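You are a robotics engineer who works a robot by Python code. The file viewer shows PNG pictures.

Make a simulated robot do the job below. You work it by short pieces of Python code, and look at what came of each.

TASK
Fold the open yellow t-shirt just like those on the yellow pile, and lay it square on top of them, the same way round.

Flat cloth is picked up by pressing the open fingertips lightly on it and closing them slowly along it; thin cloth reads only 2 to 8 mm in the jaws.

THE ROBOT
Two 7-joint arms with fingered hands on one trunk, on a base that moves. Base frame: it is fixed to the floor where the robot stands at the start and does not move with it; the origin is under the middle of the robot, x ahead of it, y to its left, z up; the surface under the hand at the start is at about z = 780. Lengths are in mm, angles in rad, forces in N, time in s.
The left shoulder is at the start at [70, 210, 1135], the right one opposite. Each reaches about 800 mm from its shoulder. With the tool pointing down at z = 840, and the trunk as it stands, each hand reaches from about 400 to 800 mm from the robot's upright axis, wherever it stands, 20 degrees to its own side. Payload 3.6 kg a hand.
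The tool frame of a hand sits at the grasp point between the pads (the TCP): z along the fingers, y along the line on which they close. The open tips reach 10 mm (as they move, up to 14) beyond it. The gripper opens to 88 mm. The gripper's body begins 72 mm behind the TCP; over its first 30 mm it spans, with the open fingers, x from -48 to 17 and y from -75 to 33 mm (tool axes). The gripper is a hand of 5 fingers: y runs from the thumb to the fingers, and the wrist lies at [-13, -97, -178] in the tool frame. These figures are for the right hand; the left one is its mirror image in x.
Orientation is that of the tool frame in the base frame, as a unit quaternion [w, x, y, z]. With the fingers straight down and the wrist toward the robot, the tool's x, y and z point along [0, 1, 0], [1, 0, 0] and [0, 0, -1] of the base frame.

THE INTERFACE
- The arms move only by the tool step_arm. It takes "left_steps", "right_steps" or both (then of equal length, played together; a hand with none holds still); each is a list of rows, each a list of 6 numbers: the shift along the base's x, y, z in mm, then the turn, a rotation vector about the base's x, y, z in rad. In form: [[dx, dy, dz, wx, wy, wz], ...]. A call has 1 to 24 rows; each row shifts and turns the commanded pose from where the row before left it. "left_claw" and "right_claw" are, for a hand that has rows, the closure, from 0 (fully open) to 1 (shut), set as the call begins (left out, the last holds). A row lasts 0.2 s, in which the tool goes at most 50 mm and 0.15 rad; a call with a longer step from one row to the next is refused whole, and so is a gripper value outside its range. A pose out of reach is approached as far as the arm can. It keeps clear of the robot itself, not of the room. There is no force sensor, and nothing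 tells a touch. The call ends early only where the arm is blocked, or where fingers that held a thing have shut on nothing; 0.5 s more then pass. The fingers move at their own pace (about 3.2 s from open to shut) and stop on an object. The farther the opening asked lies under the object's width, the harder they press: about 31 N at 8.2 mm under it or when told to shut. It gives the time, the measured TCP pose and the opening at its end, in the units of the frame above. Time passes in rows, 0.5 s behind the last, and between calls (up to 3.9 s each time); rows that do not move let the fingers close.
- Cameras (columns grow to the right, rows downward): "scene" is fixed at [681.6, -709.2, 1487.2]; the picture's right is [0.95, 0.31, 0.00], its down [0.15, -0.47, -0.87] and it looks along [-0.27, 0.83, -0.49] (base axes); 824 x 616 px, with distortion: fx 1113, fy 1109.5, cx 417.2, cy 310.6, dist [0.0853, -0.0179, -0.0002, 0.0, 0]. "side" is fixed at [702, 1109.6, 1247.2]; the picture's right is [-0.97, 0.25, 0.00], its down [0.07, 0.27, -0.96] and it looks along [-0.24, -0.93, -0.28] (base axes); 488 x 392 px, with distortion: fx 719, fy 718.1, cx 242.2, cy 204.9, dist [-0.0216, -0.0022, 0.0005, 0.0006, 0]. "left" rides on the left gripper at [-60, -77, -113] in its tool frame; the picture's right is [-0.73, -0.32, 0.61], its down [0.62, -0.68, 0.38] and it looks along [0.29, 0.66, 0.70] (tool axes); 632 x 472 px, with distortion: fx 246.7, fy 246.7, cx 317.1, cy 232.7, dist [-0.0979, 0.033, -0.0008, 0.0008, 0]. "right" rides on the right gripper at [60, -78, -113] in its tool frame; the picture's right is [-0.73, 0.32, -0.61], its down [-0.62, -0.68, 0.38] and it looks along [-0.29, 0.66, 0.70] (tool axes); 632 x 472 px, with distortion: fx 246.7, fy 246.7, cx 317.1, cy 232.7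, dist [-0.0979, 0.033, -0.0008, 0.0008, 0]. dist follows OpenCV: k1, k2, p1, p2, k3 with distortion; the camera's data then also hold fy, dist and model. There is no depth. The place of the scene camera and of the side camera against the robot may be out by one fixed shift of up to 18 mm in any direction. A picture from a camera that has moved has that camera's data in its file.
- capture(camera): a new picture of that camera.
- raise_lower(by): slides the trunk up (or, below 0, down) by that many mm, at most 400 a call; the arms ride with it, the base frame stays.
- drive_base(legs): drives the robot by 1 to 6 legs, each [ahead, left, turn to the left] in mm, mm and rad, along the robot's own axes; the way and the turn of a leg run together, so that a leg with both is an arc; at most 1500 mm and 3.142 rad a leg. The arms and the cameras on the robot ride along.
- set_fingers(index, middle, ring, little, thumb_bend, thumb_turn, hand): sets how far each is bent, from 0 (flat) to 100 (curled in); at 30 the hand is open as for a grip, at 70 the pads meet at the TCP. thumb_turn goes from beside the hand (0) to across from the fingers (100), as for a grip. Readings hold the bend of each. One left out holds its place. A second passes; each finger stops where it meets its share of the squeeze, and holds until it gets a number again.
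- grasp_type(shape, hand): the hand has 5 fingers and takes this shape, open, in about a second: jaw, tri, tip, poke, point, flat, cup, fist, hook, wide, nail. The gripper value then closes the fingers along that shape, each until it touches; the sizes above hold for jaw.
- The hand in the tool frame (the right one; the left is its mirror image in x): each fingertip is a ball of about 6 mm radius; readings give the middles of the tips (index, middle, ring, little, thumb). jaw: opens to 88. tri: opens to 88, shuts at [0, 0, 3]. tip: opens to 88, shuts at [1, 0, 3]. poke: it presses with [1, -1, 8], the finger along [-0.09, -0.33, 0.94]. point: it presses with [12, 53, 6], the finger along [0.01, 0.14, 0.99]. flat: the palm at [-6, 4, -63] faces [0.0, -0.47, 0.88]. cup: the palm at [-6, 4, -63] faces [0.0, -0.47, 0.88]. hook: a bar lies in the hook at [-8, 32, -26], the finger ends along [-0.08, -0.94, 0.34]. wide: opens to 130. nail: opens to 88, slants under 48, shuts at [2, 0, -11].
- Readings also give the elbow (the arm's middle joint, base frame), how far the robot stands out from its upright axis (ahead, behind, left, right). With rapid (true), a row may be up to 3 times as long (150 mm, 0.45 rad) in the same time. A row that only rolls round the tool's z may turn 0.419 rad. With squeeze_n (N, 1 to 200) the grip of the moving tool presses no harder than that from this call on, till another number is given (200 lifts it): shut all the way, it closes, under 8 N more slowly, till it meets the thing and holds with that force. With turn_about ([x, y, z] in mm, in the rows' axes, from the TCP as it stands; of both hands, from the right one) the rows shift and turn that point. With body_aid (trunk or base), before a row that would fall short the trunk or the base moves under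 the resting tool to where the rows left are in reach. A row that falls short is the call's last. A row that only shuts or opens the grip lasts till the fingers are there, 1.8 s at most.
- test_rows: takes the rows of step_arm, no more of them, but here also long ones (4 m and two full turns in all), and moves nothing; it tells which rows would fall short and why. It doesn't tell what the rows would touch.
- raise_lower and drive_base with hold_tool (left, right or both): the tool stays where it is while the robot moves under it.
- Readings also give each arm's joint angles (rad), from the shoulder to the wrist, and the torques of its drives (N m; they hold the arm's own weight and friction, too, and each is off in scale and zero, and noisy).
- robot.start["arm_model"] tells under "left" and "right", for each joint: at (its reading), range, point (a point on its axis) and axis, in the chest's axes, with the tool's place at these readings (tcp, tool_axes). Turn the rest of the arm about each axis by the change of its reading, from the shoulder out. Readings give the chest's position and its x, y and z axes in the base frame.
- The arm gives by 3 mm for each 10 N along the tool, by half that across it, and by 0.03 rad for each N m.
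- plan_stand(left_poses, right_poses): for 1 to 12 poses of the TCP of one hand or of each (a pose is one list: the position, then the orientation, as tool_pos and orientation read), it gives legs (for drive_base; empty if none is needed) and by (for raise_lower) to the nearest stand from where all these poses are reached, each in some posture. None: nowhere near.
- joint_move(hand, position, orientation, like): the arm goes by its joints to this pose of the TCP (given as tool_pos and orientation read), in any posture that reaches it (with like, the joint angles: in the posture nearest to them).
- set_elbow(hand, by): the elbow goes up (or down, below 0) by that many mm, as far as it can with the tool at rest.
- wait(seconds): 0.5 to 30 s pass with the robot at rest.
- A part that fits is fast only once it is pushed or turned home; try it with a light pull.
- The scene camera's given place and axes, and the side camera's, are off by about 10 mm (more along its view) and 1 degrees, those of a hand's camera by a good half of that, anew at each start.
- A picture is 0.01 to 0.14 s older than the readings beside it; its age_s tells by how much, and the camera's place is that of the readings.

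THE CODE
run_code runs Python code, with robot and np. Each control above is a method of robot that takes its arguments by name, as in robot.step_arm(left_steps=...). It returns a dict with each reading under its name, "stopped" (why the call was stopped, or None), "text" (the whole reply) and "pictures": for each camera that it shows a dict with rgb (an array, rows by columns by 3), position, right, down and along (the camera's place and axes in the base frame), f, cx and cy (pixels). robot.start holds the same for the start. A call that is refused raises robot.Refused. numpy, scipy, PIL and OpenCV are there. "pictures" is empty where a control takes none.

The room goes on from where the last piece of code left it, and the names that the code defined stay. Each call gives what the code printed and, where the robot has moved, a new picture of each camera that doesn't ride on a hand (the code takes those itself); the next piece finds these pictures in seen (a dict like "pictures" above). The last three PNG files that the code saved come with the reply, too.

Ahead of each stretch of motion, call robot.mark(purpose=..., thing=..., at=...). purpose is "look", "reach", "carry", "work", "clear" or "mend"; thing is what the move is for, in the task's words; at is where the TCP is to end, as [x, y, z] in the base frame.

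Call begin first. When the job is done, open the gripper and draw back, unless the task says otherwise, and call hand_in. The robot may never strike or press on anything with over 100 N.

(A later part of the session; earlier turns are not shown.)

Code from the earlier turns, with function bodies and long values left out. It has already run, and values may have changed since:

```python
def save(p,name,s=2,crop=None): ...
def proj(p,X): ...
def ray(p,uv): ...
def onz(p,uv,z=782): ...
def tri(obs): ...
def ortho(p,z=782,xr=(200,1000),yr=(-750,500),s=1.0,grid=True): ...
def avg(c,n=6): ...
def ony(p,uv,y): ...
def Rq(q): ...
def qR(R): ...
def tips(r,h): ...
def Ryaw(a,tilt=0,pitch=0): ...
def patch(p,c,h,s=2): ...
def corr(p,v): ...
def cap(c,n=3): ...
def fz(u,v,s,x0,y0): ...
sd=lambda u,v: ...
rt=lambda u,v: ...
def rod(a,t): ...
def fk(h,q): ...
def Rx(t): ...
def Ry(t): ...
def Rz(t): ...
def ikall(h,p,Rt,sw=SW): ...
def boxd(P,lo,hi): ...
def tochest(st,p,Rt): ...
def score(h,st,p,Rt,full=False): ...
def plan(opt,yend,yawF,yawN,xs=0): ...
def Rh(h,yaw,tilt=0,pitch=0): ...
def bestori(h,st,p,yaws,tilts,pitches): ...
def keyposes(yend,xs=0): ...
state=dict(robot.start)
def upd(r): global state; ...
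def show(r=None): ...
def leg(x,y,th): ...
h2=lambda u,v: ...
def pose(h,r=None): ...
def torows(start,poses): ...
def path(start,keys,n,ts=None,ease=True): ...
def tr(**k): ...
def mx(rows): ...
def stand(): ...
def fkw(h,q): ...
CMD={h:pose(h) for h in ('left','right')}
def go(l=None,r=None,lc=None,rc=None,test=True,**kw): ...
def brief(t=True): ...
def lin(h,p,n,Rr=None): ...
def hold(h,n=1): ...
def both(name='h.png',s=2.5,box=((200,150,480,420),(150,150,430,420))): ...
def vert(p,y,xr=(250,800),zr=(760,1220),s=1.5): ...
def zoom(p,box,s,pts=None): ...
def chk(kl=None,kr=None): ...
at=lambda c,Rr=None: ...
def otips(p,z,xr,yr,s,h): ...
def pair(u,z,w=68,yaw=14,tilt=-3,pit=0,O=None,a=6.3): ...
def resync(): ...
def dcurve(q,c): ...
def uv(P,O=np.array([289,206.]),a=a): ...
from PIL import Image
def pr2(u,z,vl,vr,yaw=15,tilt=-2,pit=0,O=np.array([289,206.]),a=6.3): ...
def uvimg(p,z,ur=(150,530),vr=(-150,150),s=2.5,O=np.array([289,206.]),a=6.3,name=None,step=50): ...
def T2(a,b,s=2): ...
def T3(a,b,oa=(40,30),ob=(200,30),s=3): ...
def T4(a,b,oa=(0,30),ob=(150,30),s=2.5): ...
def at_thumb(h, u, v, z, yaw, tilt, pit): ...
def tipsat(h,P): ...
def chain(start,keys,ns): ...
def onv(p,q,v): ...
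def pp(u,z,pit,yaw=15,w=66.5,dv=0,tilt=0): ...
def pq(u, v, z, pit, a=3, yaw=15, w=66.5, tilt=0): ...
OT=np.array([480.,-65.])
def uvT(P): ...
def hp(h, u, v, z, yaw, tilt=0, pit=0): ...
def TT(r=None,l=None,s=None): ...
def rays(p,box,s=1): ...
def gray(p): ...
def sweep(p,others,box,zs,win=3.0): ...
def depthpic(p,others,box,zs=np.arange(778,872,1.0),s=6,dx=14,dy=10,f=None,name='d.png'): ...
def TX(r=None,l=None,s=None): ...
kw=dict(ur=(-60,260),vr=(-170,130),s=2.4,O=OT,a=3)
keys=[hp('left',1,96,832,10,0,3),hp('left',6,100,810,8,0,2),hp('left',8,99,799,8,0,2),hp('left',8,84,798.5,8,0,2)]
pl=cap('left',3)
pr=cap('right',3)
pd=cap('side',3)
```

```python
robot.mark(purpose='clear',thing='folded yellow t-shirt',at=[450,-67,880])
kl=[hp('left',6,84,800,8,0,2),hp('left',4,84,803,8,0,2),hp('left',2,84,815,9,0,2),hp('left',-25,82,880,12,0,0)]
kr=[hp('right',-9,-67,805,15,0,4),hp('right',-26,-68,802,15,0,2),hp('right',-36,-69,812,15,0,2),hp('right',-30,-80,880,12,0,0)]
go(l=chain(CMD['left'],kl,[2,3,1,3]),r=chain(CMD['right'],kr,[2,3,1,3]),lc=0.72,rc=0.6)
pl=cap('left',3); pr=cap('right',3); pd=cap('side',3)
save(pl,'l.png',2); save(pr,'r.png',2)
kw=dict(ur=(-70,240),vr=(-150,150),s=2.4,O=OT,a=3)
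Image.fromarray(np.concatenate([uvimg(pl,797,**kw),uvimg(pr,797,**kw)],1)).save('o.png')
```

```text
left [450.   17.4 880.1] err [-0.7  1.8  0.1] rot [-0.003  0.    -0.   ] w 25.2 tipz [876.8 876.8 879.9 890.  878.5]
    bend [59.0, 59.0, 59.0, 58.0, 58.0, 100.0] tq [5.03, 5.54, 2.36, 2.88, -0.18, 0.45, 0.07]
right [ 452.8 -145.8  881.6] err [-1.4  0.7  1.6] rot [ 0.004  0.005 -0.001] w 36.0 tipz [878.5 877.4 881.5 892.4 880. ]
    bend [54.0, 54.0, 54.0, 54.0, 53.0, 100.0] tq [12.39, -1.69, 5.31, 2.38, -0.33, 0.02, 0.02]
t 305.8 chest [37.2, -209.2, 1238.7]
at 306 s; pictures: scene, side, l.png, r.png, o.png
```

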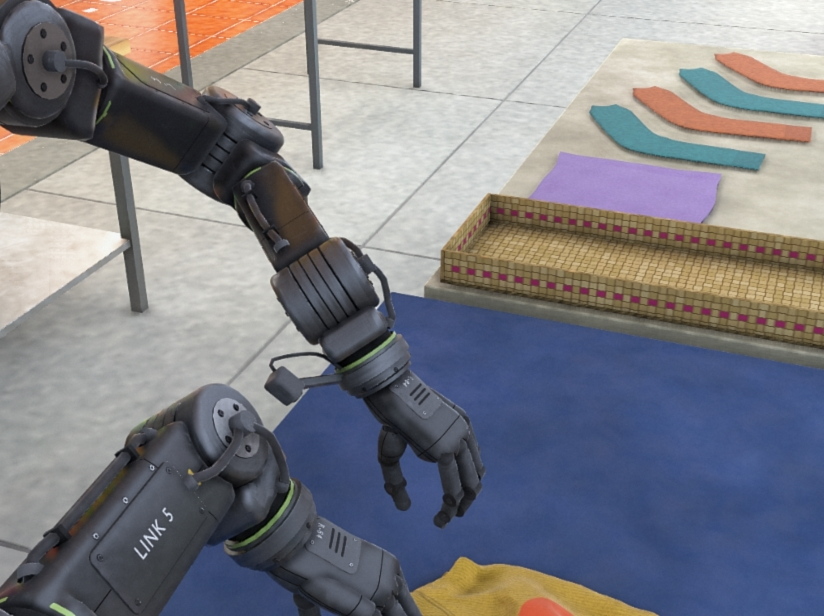

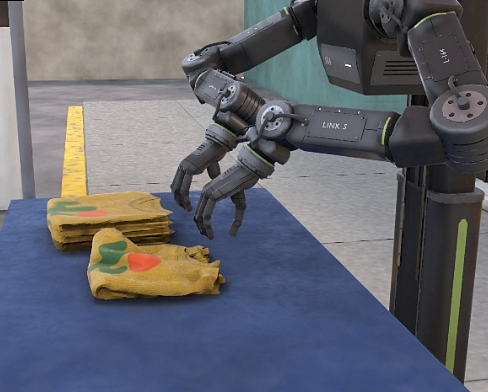

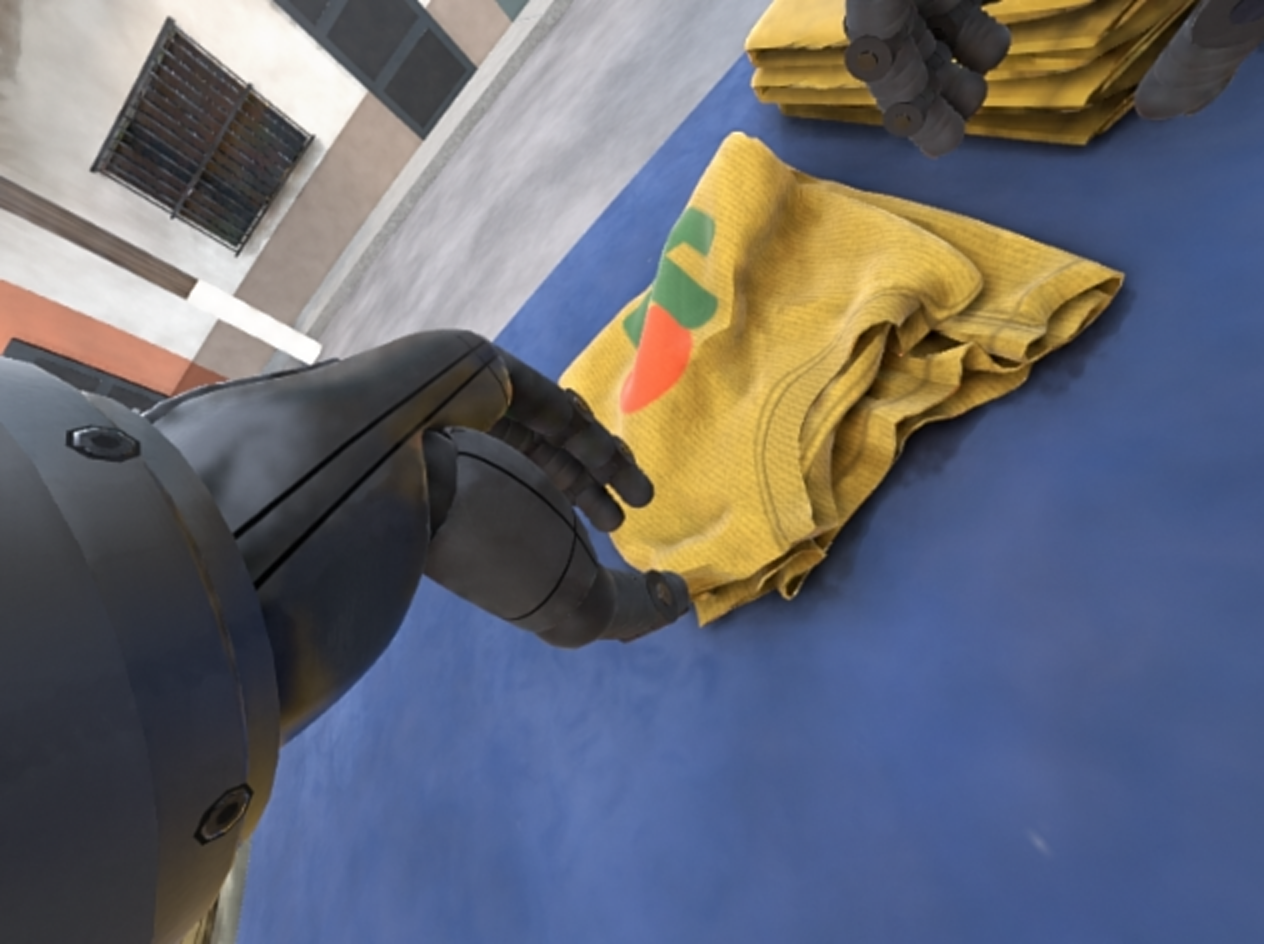

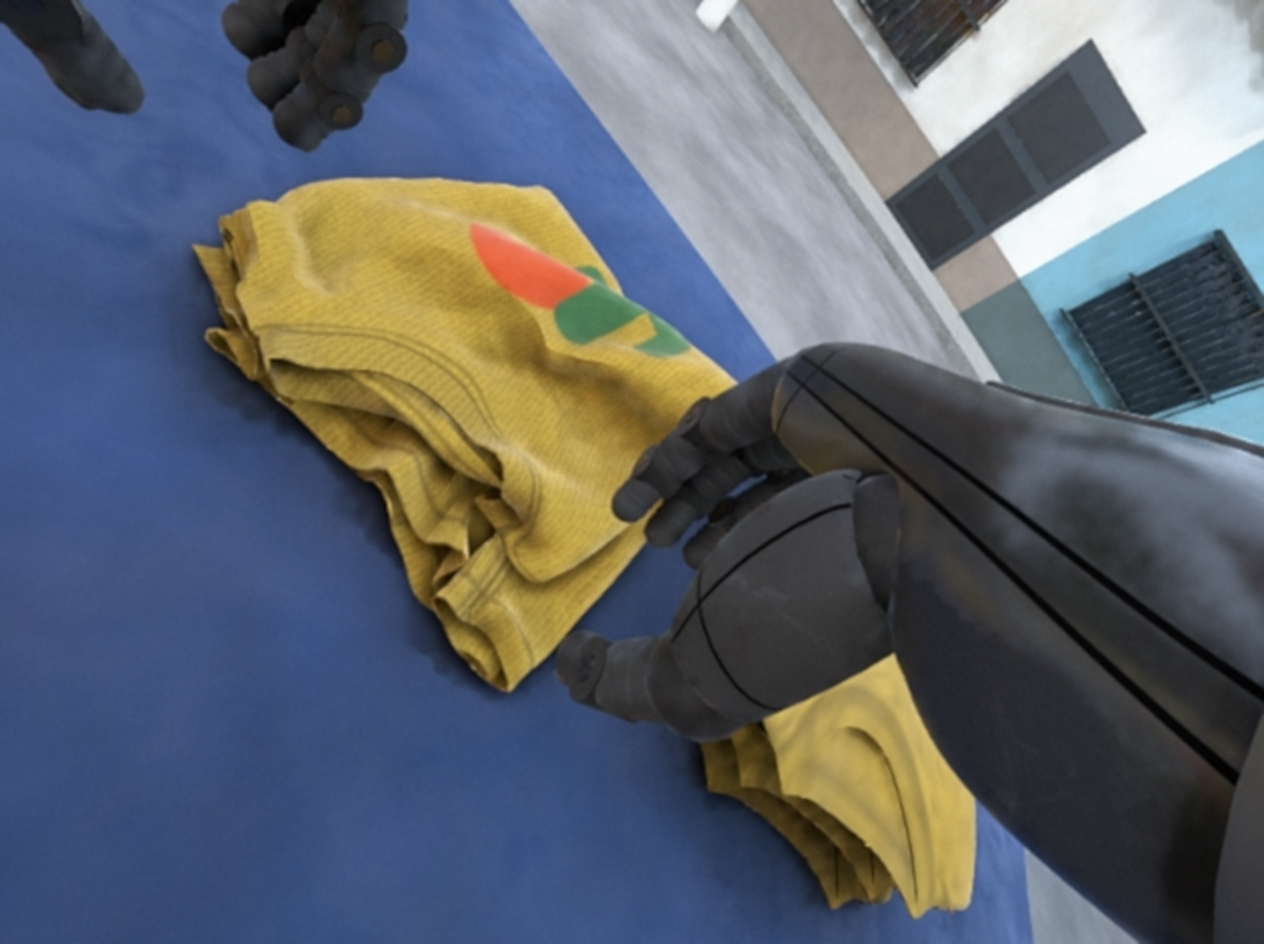

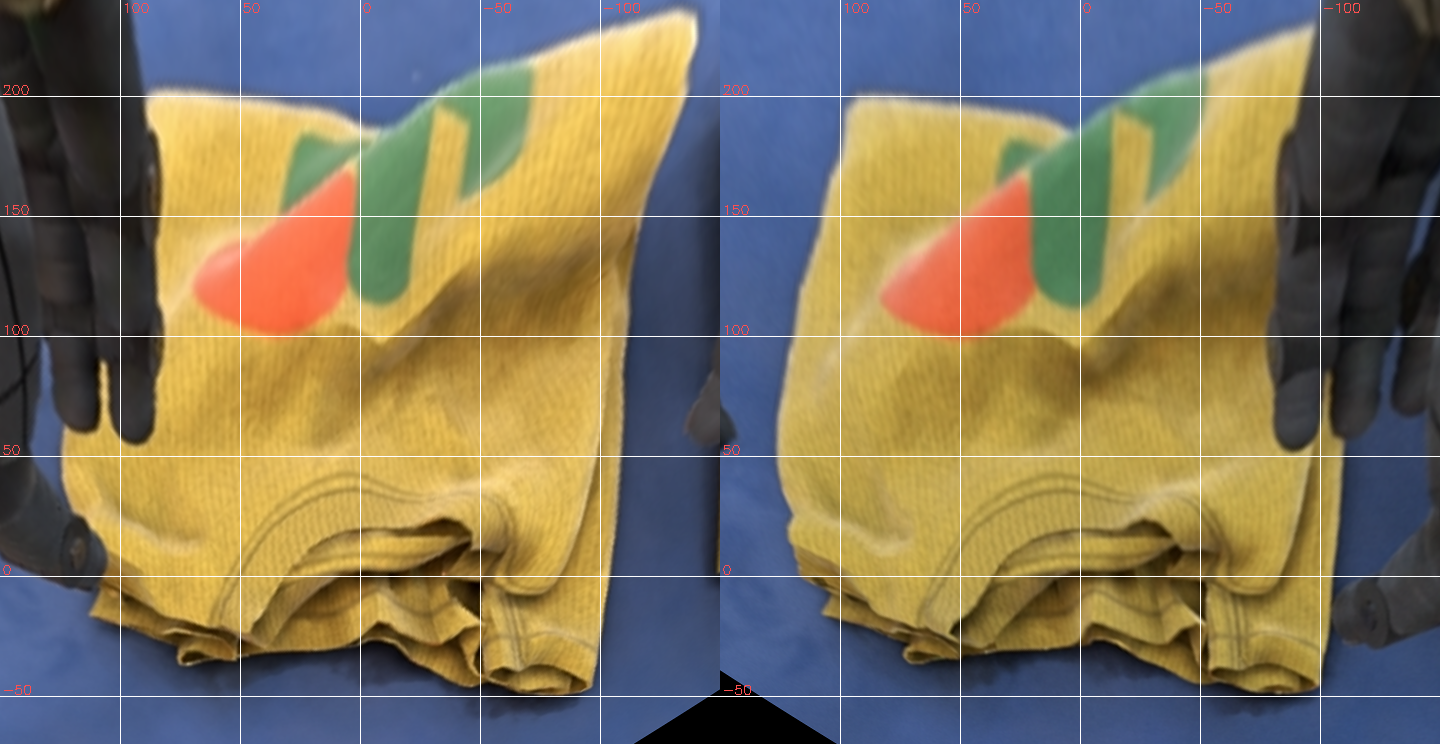

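```python
prA=pr
robot.mark(purpose='mend',thing='right shoulder of the yellow t-shirt',at=[497,-130,845])
go(r=path(CMD['right'],[hp('right',14,-66,845,6,0,0)],4),rc=0.73)
pr=cap('right',4); pl=cap('left',4)
_=depthpic(pr,[prA],(170,200,390,390))
save(pr,'r.png',5,(150,180,400,400)); save(pl,'l.png',6,(400,90,590,240))
```

```text
left [449.8  17.2 879.8] err [-0.9  1.6 -0.2] rot [-0.001  0.002 -0.   ] w 25.2 tipz [876.5 876.5 879.6 889.7 878.2]
    bend [59.0, 59.0, 59.0, 58.0, 58.0, 100.0] tq [4.89, 5.24, 2.42, 2.72, -0.22, 0.56, 0.08]
right [ 496.2 -129.6  846.5] err [-1.2  0.6  1.5] rot [0.002 0.006 0.004] w 23.5 tipz [843.  843.1 846.1 855.5 844.1]
    bend [60.0, 59.0, 59.0, 59.0, 60.0, 100.0] tq [12.49, -2.73, 5.59, 2.16, -0.5, 0.09, 0.03]
t 307.2 chest [37.2, -209.2, 1239.0]
at 307 s; pictures: scene, side, d.png, r.png, l.png
```

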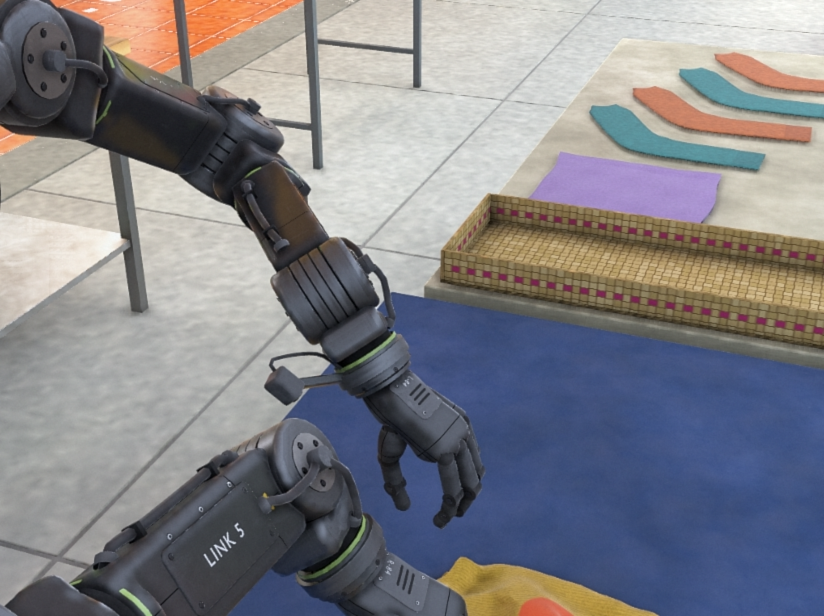

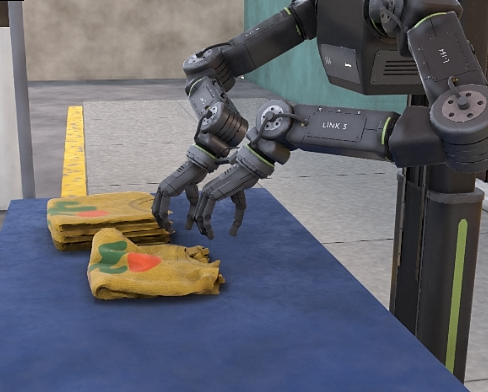

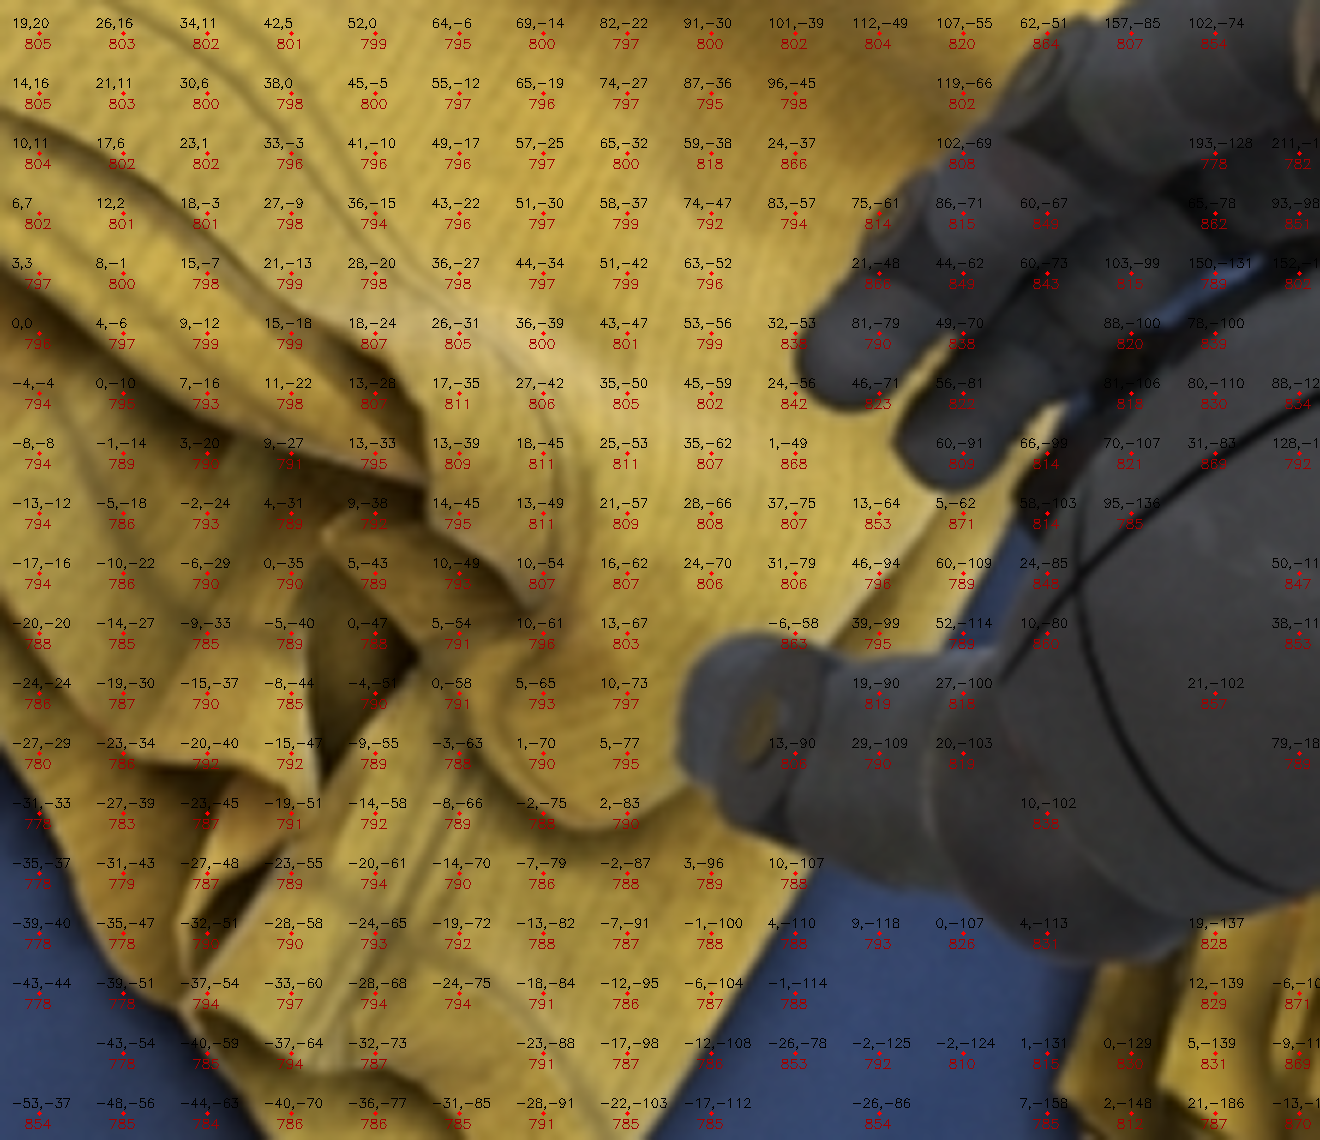

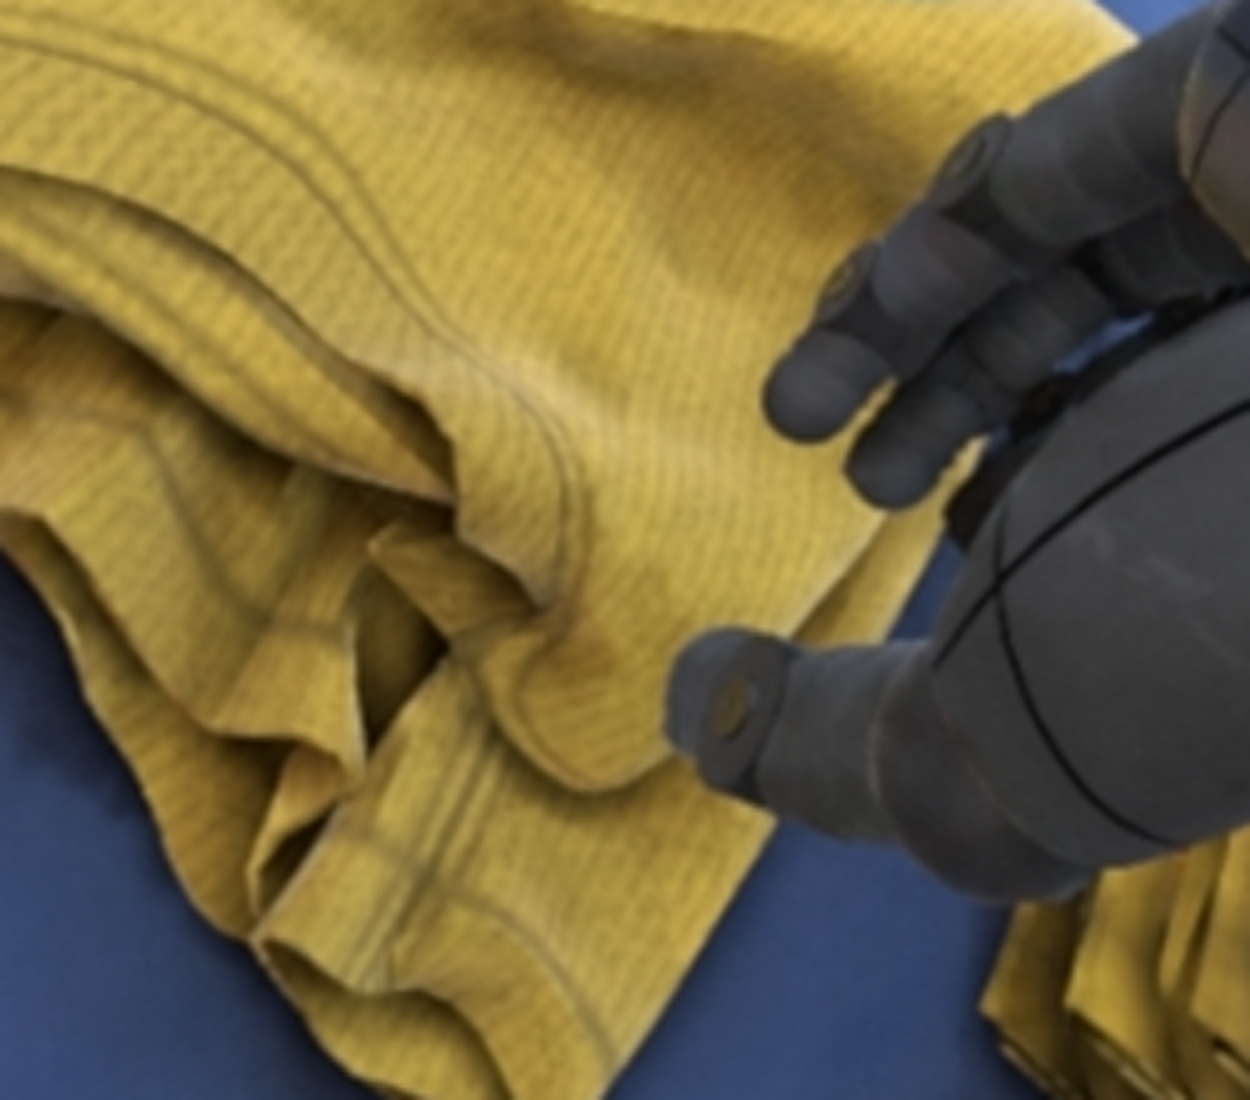

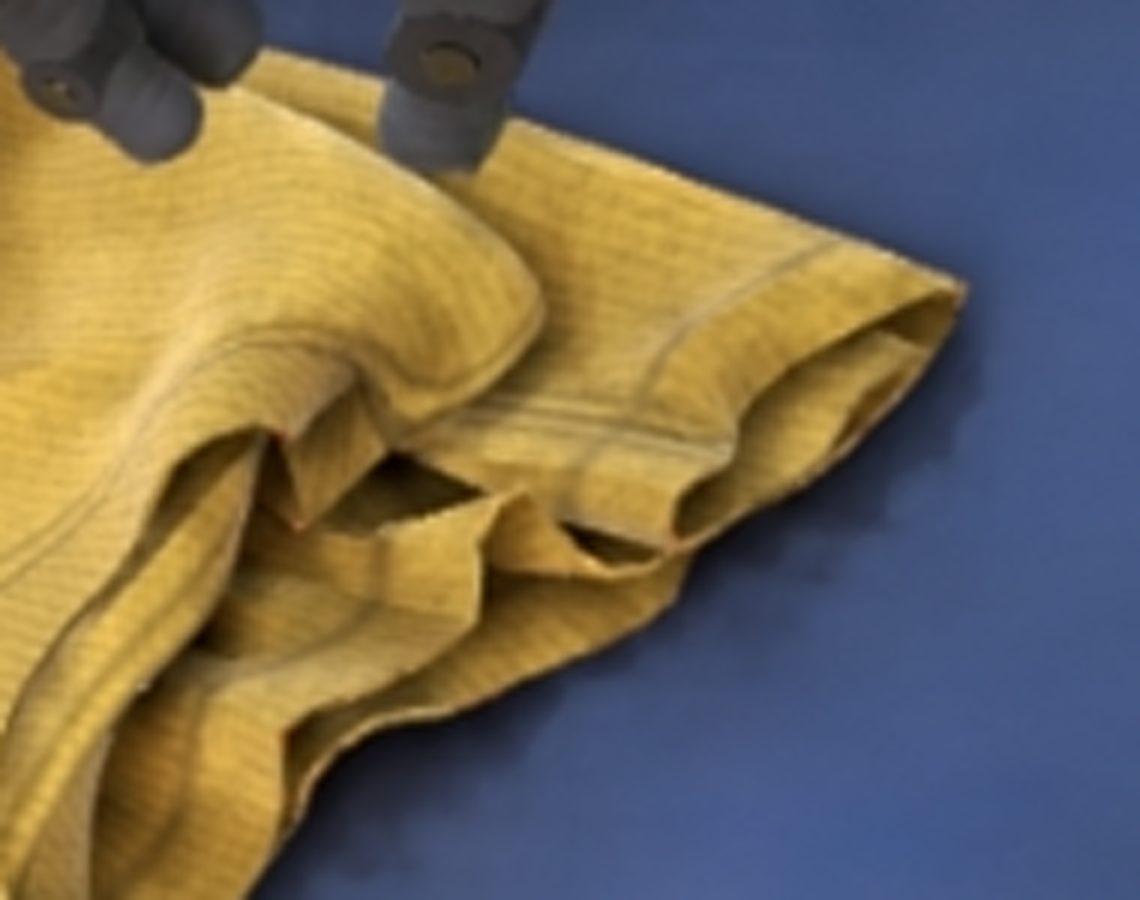

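```python
import inspect
show(state) if 'show' in globals() else None
```

```text
left [449.8, 17.2, 879.8] [0.0, 0.76, 0.649, -0.001] w 25.2 q [0.063, 1.079, -0.569, 2.271, 0.41, -1.096, 0.869] elbow [156.0, 259.0, 1082.0]
right [496.2, -129.6, 846.5] [-0.003, 0.648, 0.762, -0.001] w 23.5 q [1.096, 0.12, -1.744, 1.611, 0.426, -1.304, 1.538] elbow [368.0, -442.0, 1094.0]
t 307.2 base [34.4, -208.2, -0.032] chest [37.2, -209.2, 1239.0]
at 307 s; pictures: none, as the robot has not moved
```

```python
pl=cap('left');pr=cap('right');ps=cap('side')
save(pr,'a.png',2);save(pl,'b.png',2);save(ps,'c.png',2.5)
for h in ['left','right']:
    print(h,[ (np.round(uvT(t),1).tolist(),round(t[2],1)) for t in tips(state,h)])
```

```text
left [([-8.9, 74.9], np.float64(876.5)), ([-6.4, 88.5], np.float64(876.5)), ([-2.8, 101.9], np.float64(879.6)), ([2.5, 114.6], np.float64(889.7)), ([-45.0, 87.7], np.float64(878.2))]
right [([29.9, -58.3], np.float64(843.0)), ([31.4, -71.5], np.float64(843.1)), ([33.4, -86.7], np.float64(846.1)), ([36.2, -98.5], np.float64(855.5)), ([-5.8, -68.0], np.float64(844.1))]
at 307 s; pictures: a.png, b.png, c.png
```

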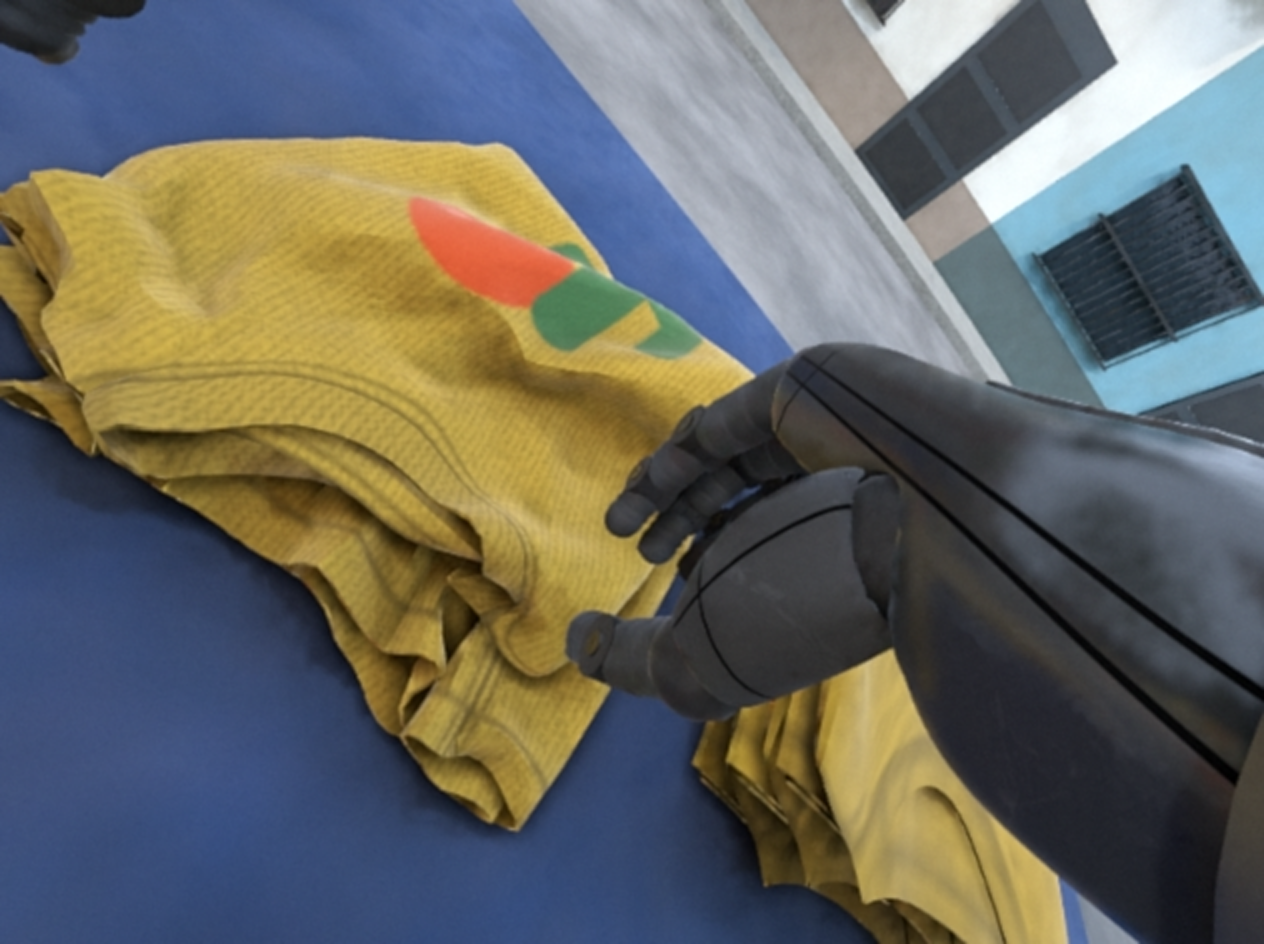

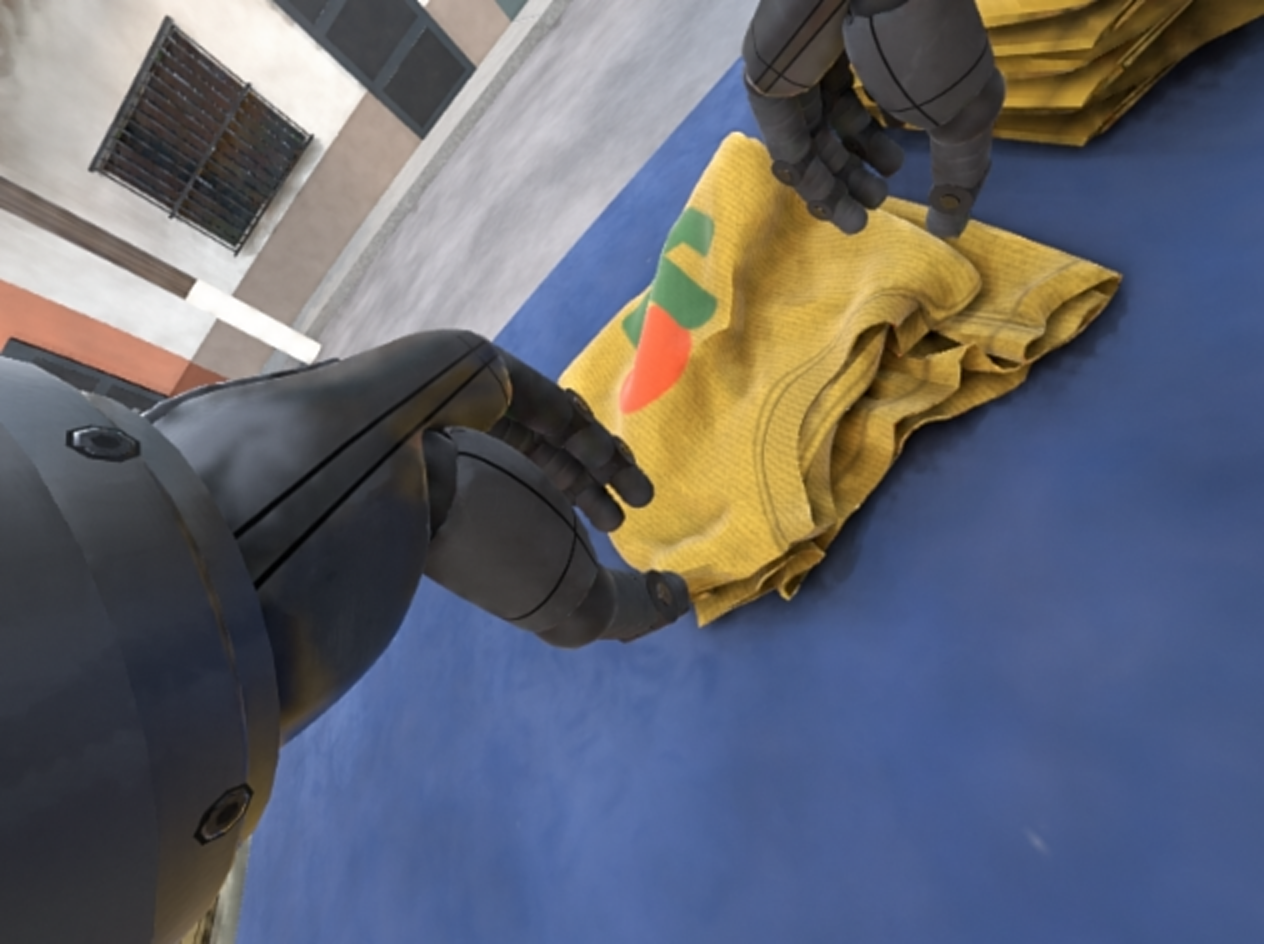

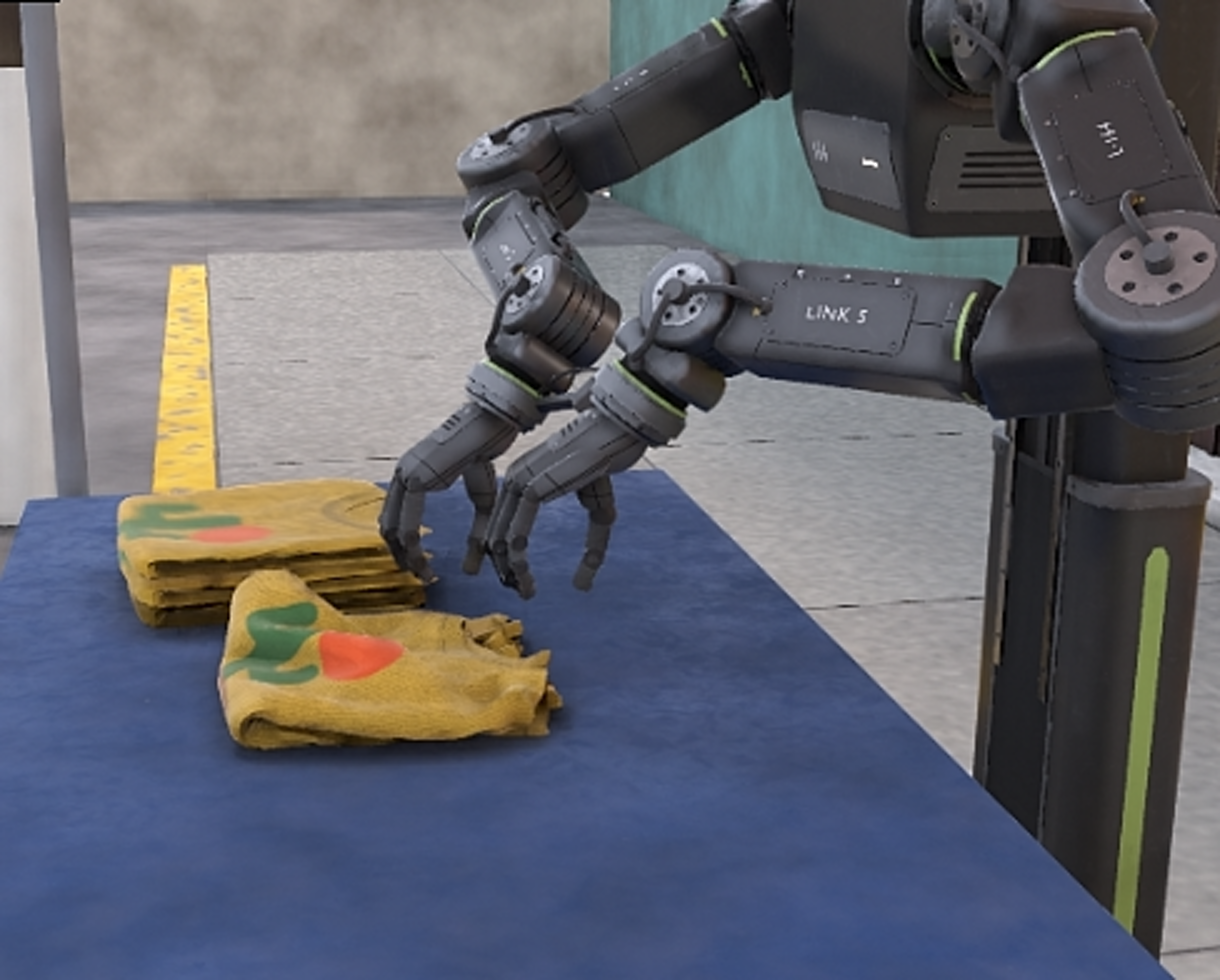

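```python
Z,Q,P=depthpic(pl,[pr],(380,70,570,220),s=6)
Image.fromarray(np.hstack([uvimg(pl,800,(-80,230),(-150,150),2.2,OT,3,step=25),uvimg(pr,800,(-80,230),(-150,150),2.2,OT,3,step=25)])).save('a.png')
```

```text
at 307 s; pictures: d.png, a.png
```

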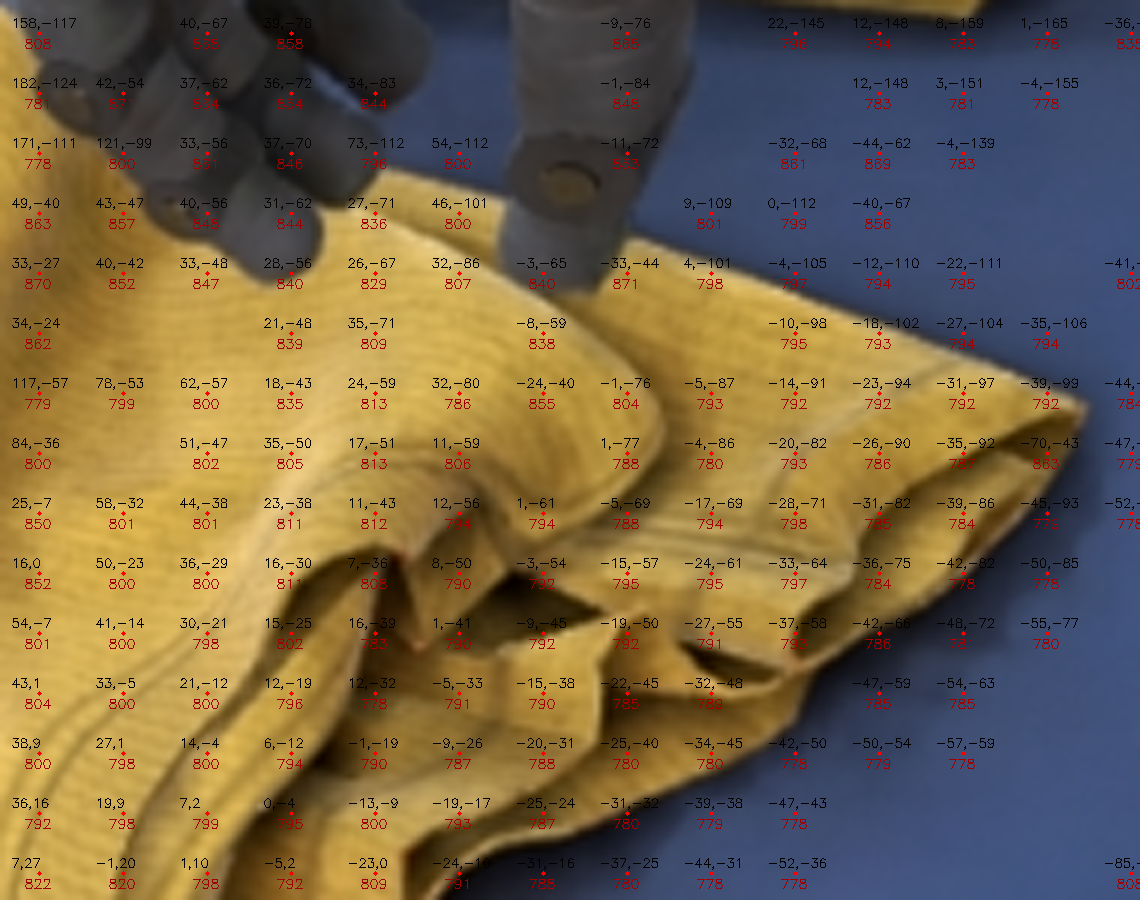

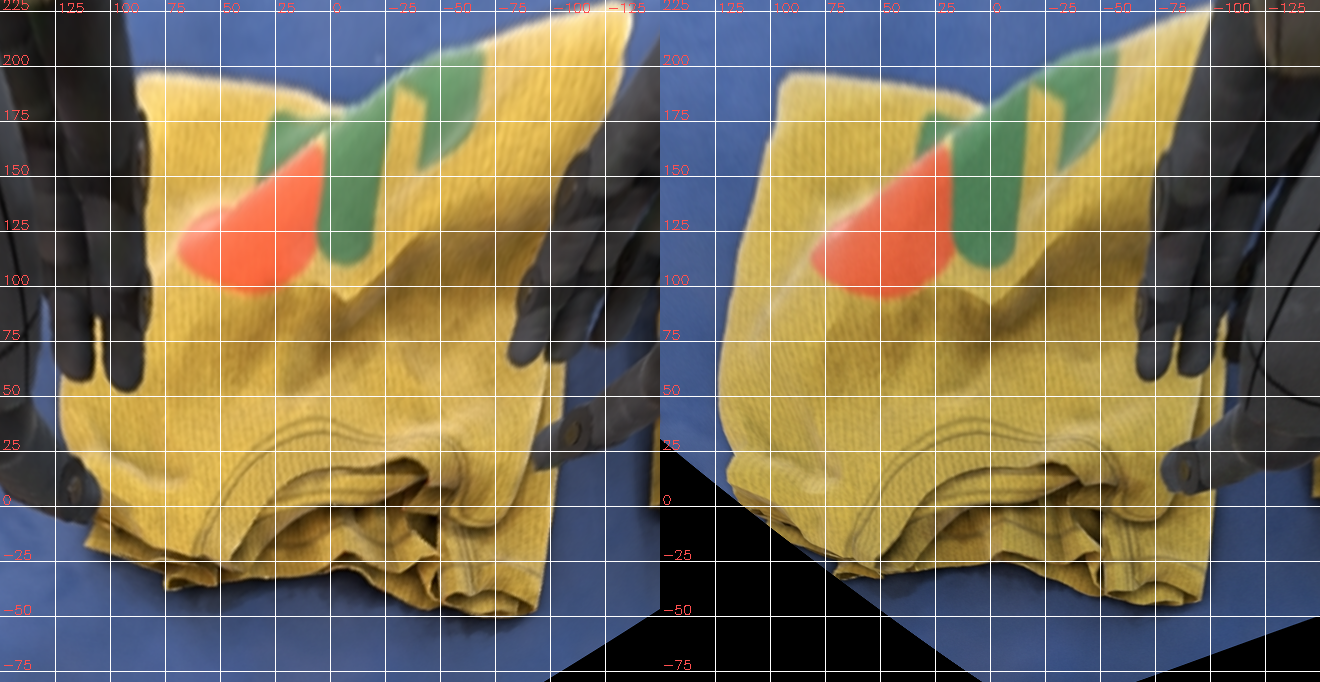

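```python
T=hp('right',29,-69,794,6)
robot.mark(purpose='mend',thing='right shoulder of the yellow t-shirt',at=np.round(T[0]).tolist())
go(r=path(CMD['right'],[hp('right',28,-69,815,6),T],6))
print([ (np.round(uvT(t),1).tolist(),round(t[2],1)) for t in tips(state,'right')])
pl=cap('left');pr=cap('right')
save(pr,'a.png',4,(180,200,420,420));save(pl,'b.png',4,(370,50,600,240))
```

```text
left [449.6  17.2 879.9] err [-1.1  1.6 -0.1] rot [-0.001  0.002 -0.   ] w 25.2 tipz [876.6 876.6 879.7 889.8 878.3]
    bend [59.0, 59.0, 59.0, 58.0, 58.0, 100.0] tq [5.19, 5.05, 2.24, 2.49, -0.21, 0.54, 0.07]
right [ 511.3 -131.7  797.2] err [-1.3  0.7  3.2] rot [0.003 0.003 0.004] w 23.2 tipz [795.  794.1 796.9 806.2 794. ]
    bend [60.0, 60.0, 59.0, 59.0, 60.0, 100.0] tq [10.72, -2.93, 3.84, 1.95, -0.04, 0.2, 0.05]
t 308.9 chest [36.7, -209.3, 1239.1]
[([44.1, -61.9], np.float64(795.0)), ([46.1, -76.0], np.float64(794.1)), ([48.4, -89.6], np.float64(796.9)), ([51.1, -101.4], np.float64(806.2)), ([10.2, -70.2], np.float64(794.0))]
at 310 s; pictures: scene, side, a.png, b.png
```

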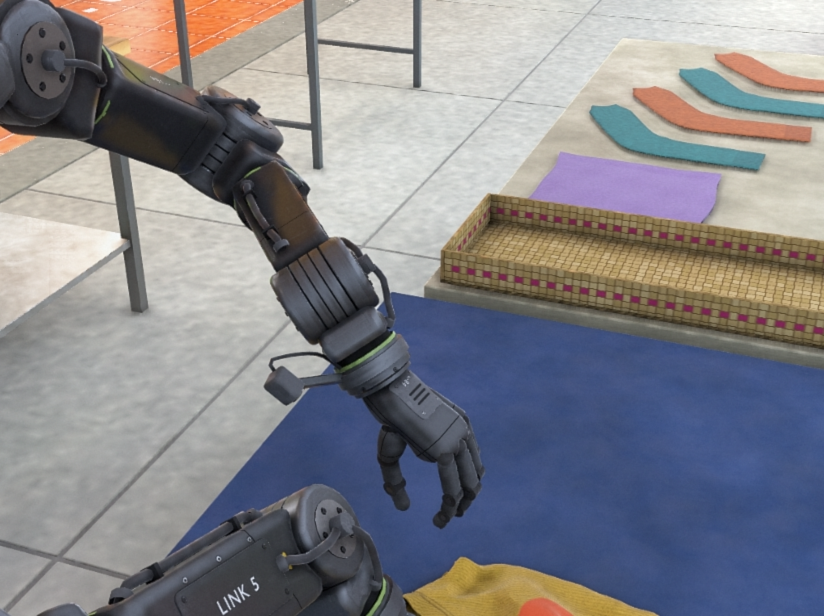

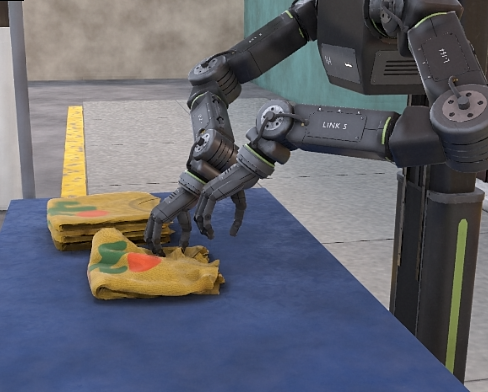

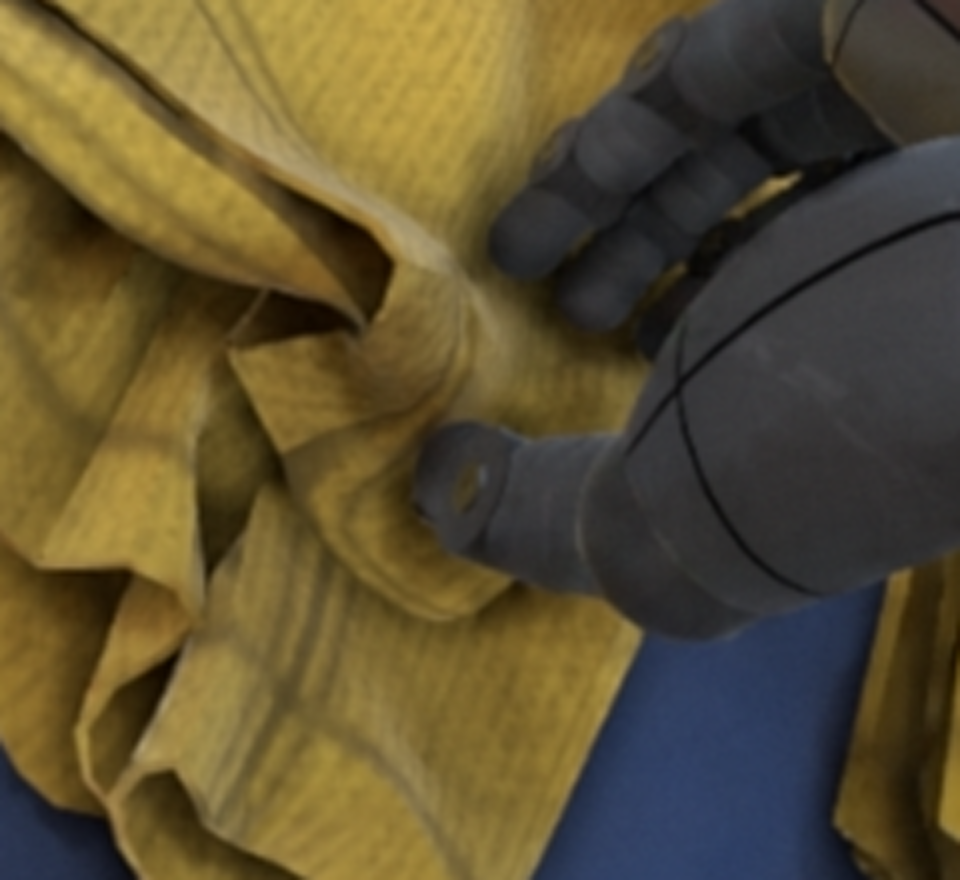

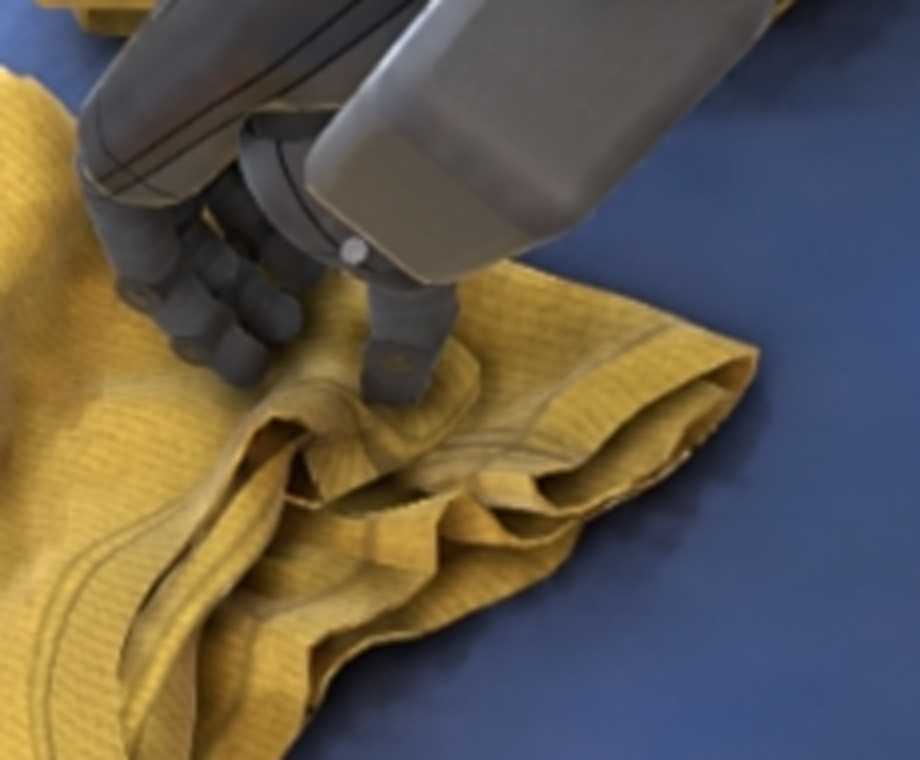

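```python
T=hp('right',29,-69,793,6)
go(r=[T]*5,rc=1)
print([ (np.round(uvT(t),1).tolist(),round(t[2],1)) for t in tips(state,'right')])
pl=cap('left');pr=cap('right')
save(pr,'a.png',4,(180,200,420,420));save(pl,'b.png',4,(370,50,600,240))
```

```text
left [449.6  17.5 879.9] err [-1.1  1.9 -0.1] rot [-0.001  0.002 -0.   ] w 25.2 tipz [876.6 876.6 879.7 889.8 878.3]
    bend [59.0, 59.0, 59.0, 58.0, 58.0, 100.0] tq [5.16, 5.15, 2.41, 2.43, -0.22, 0.49, 0.11]
right [ 511.7 -130.8  797. ] err [-0.9  1.6  4. ] rot [0.003 0.003 0.006] w 0.0 tipz [792.7 794.1 795.9 806.9 794.1]
    bend [68.0, 70.0, 71.0, 72.0, 70.0, 100.0] tq [9.2, -1.31, 2.94, 0.95, 0.37, -0.23, -0.14]
t 312.9 chest [36.5, -208.9, 1239.0]
[([31.6, -61.7], np.float64(792.7)), ([34.8, -76.8], np.float64(794.1)), ([31.9, -91.5], np.float64(795.9)), ([31.6, -103.0], np.float64(806.9)), ([20.9, -69.0], np.float64(794.1))]
at 313 s; pictures: scene, side, a.png, b.png
```

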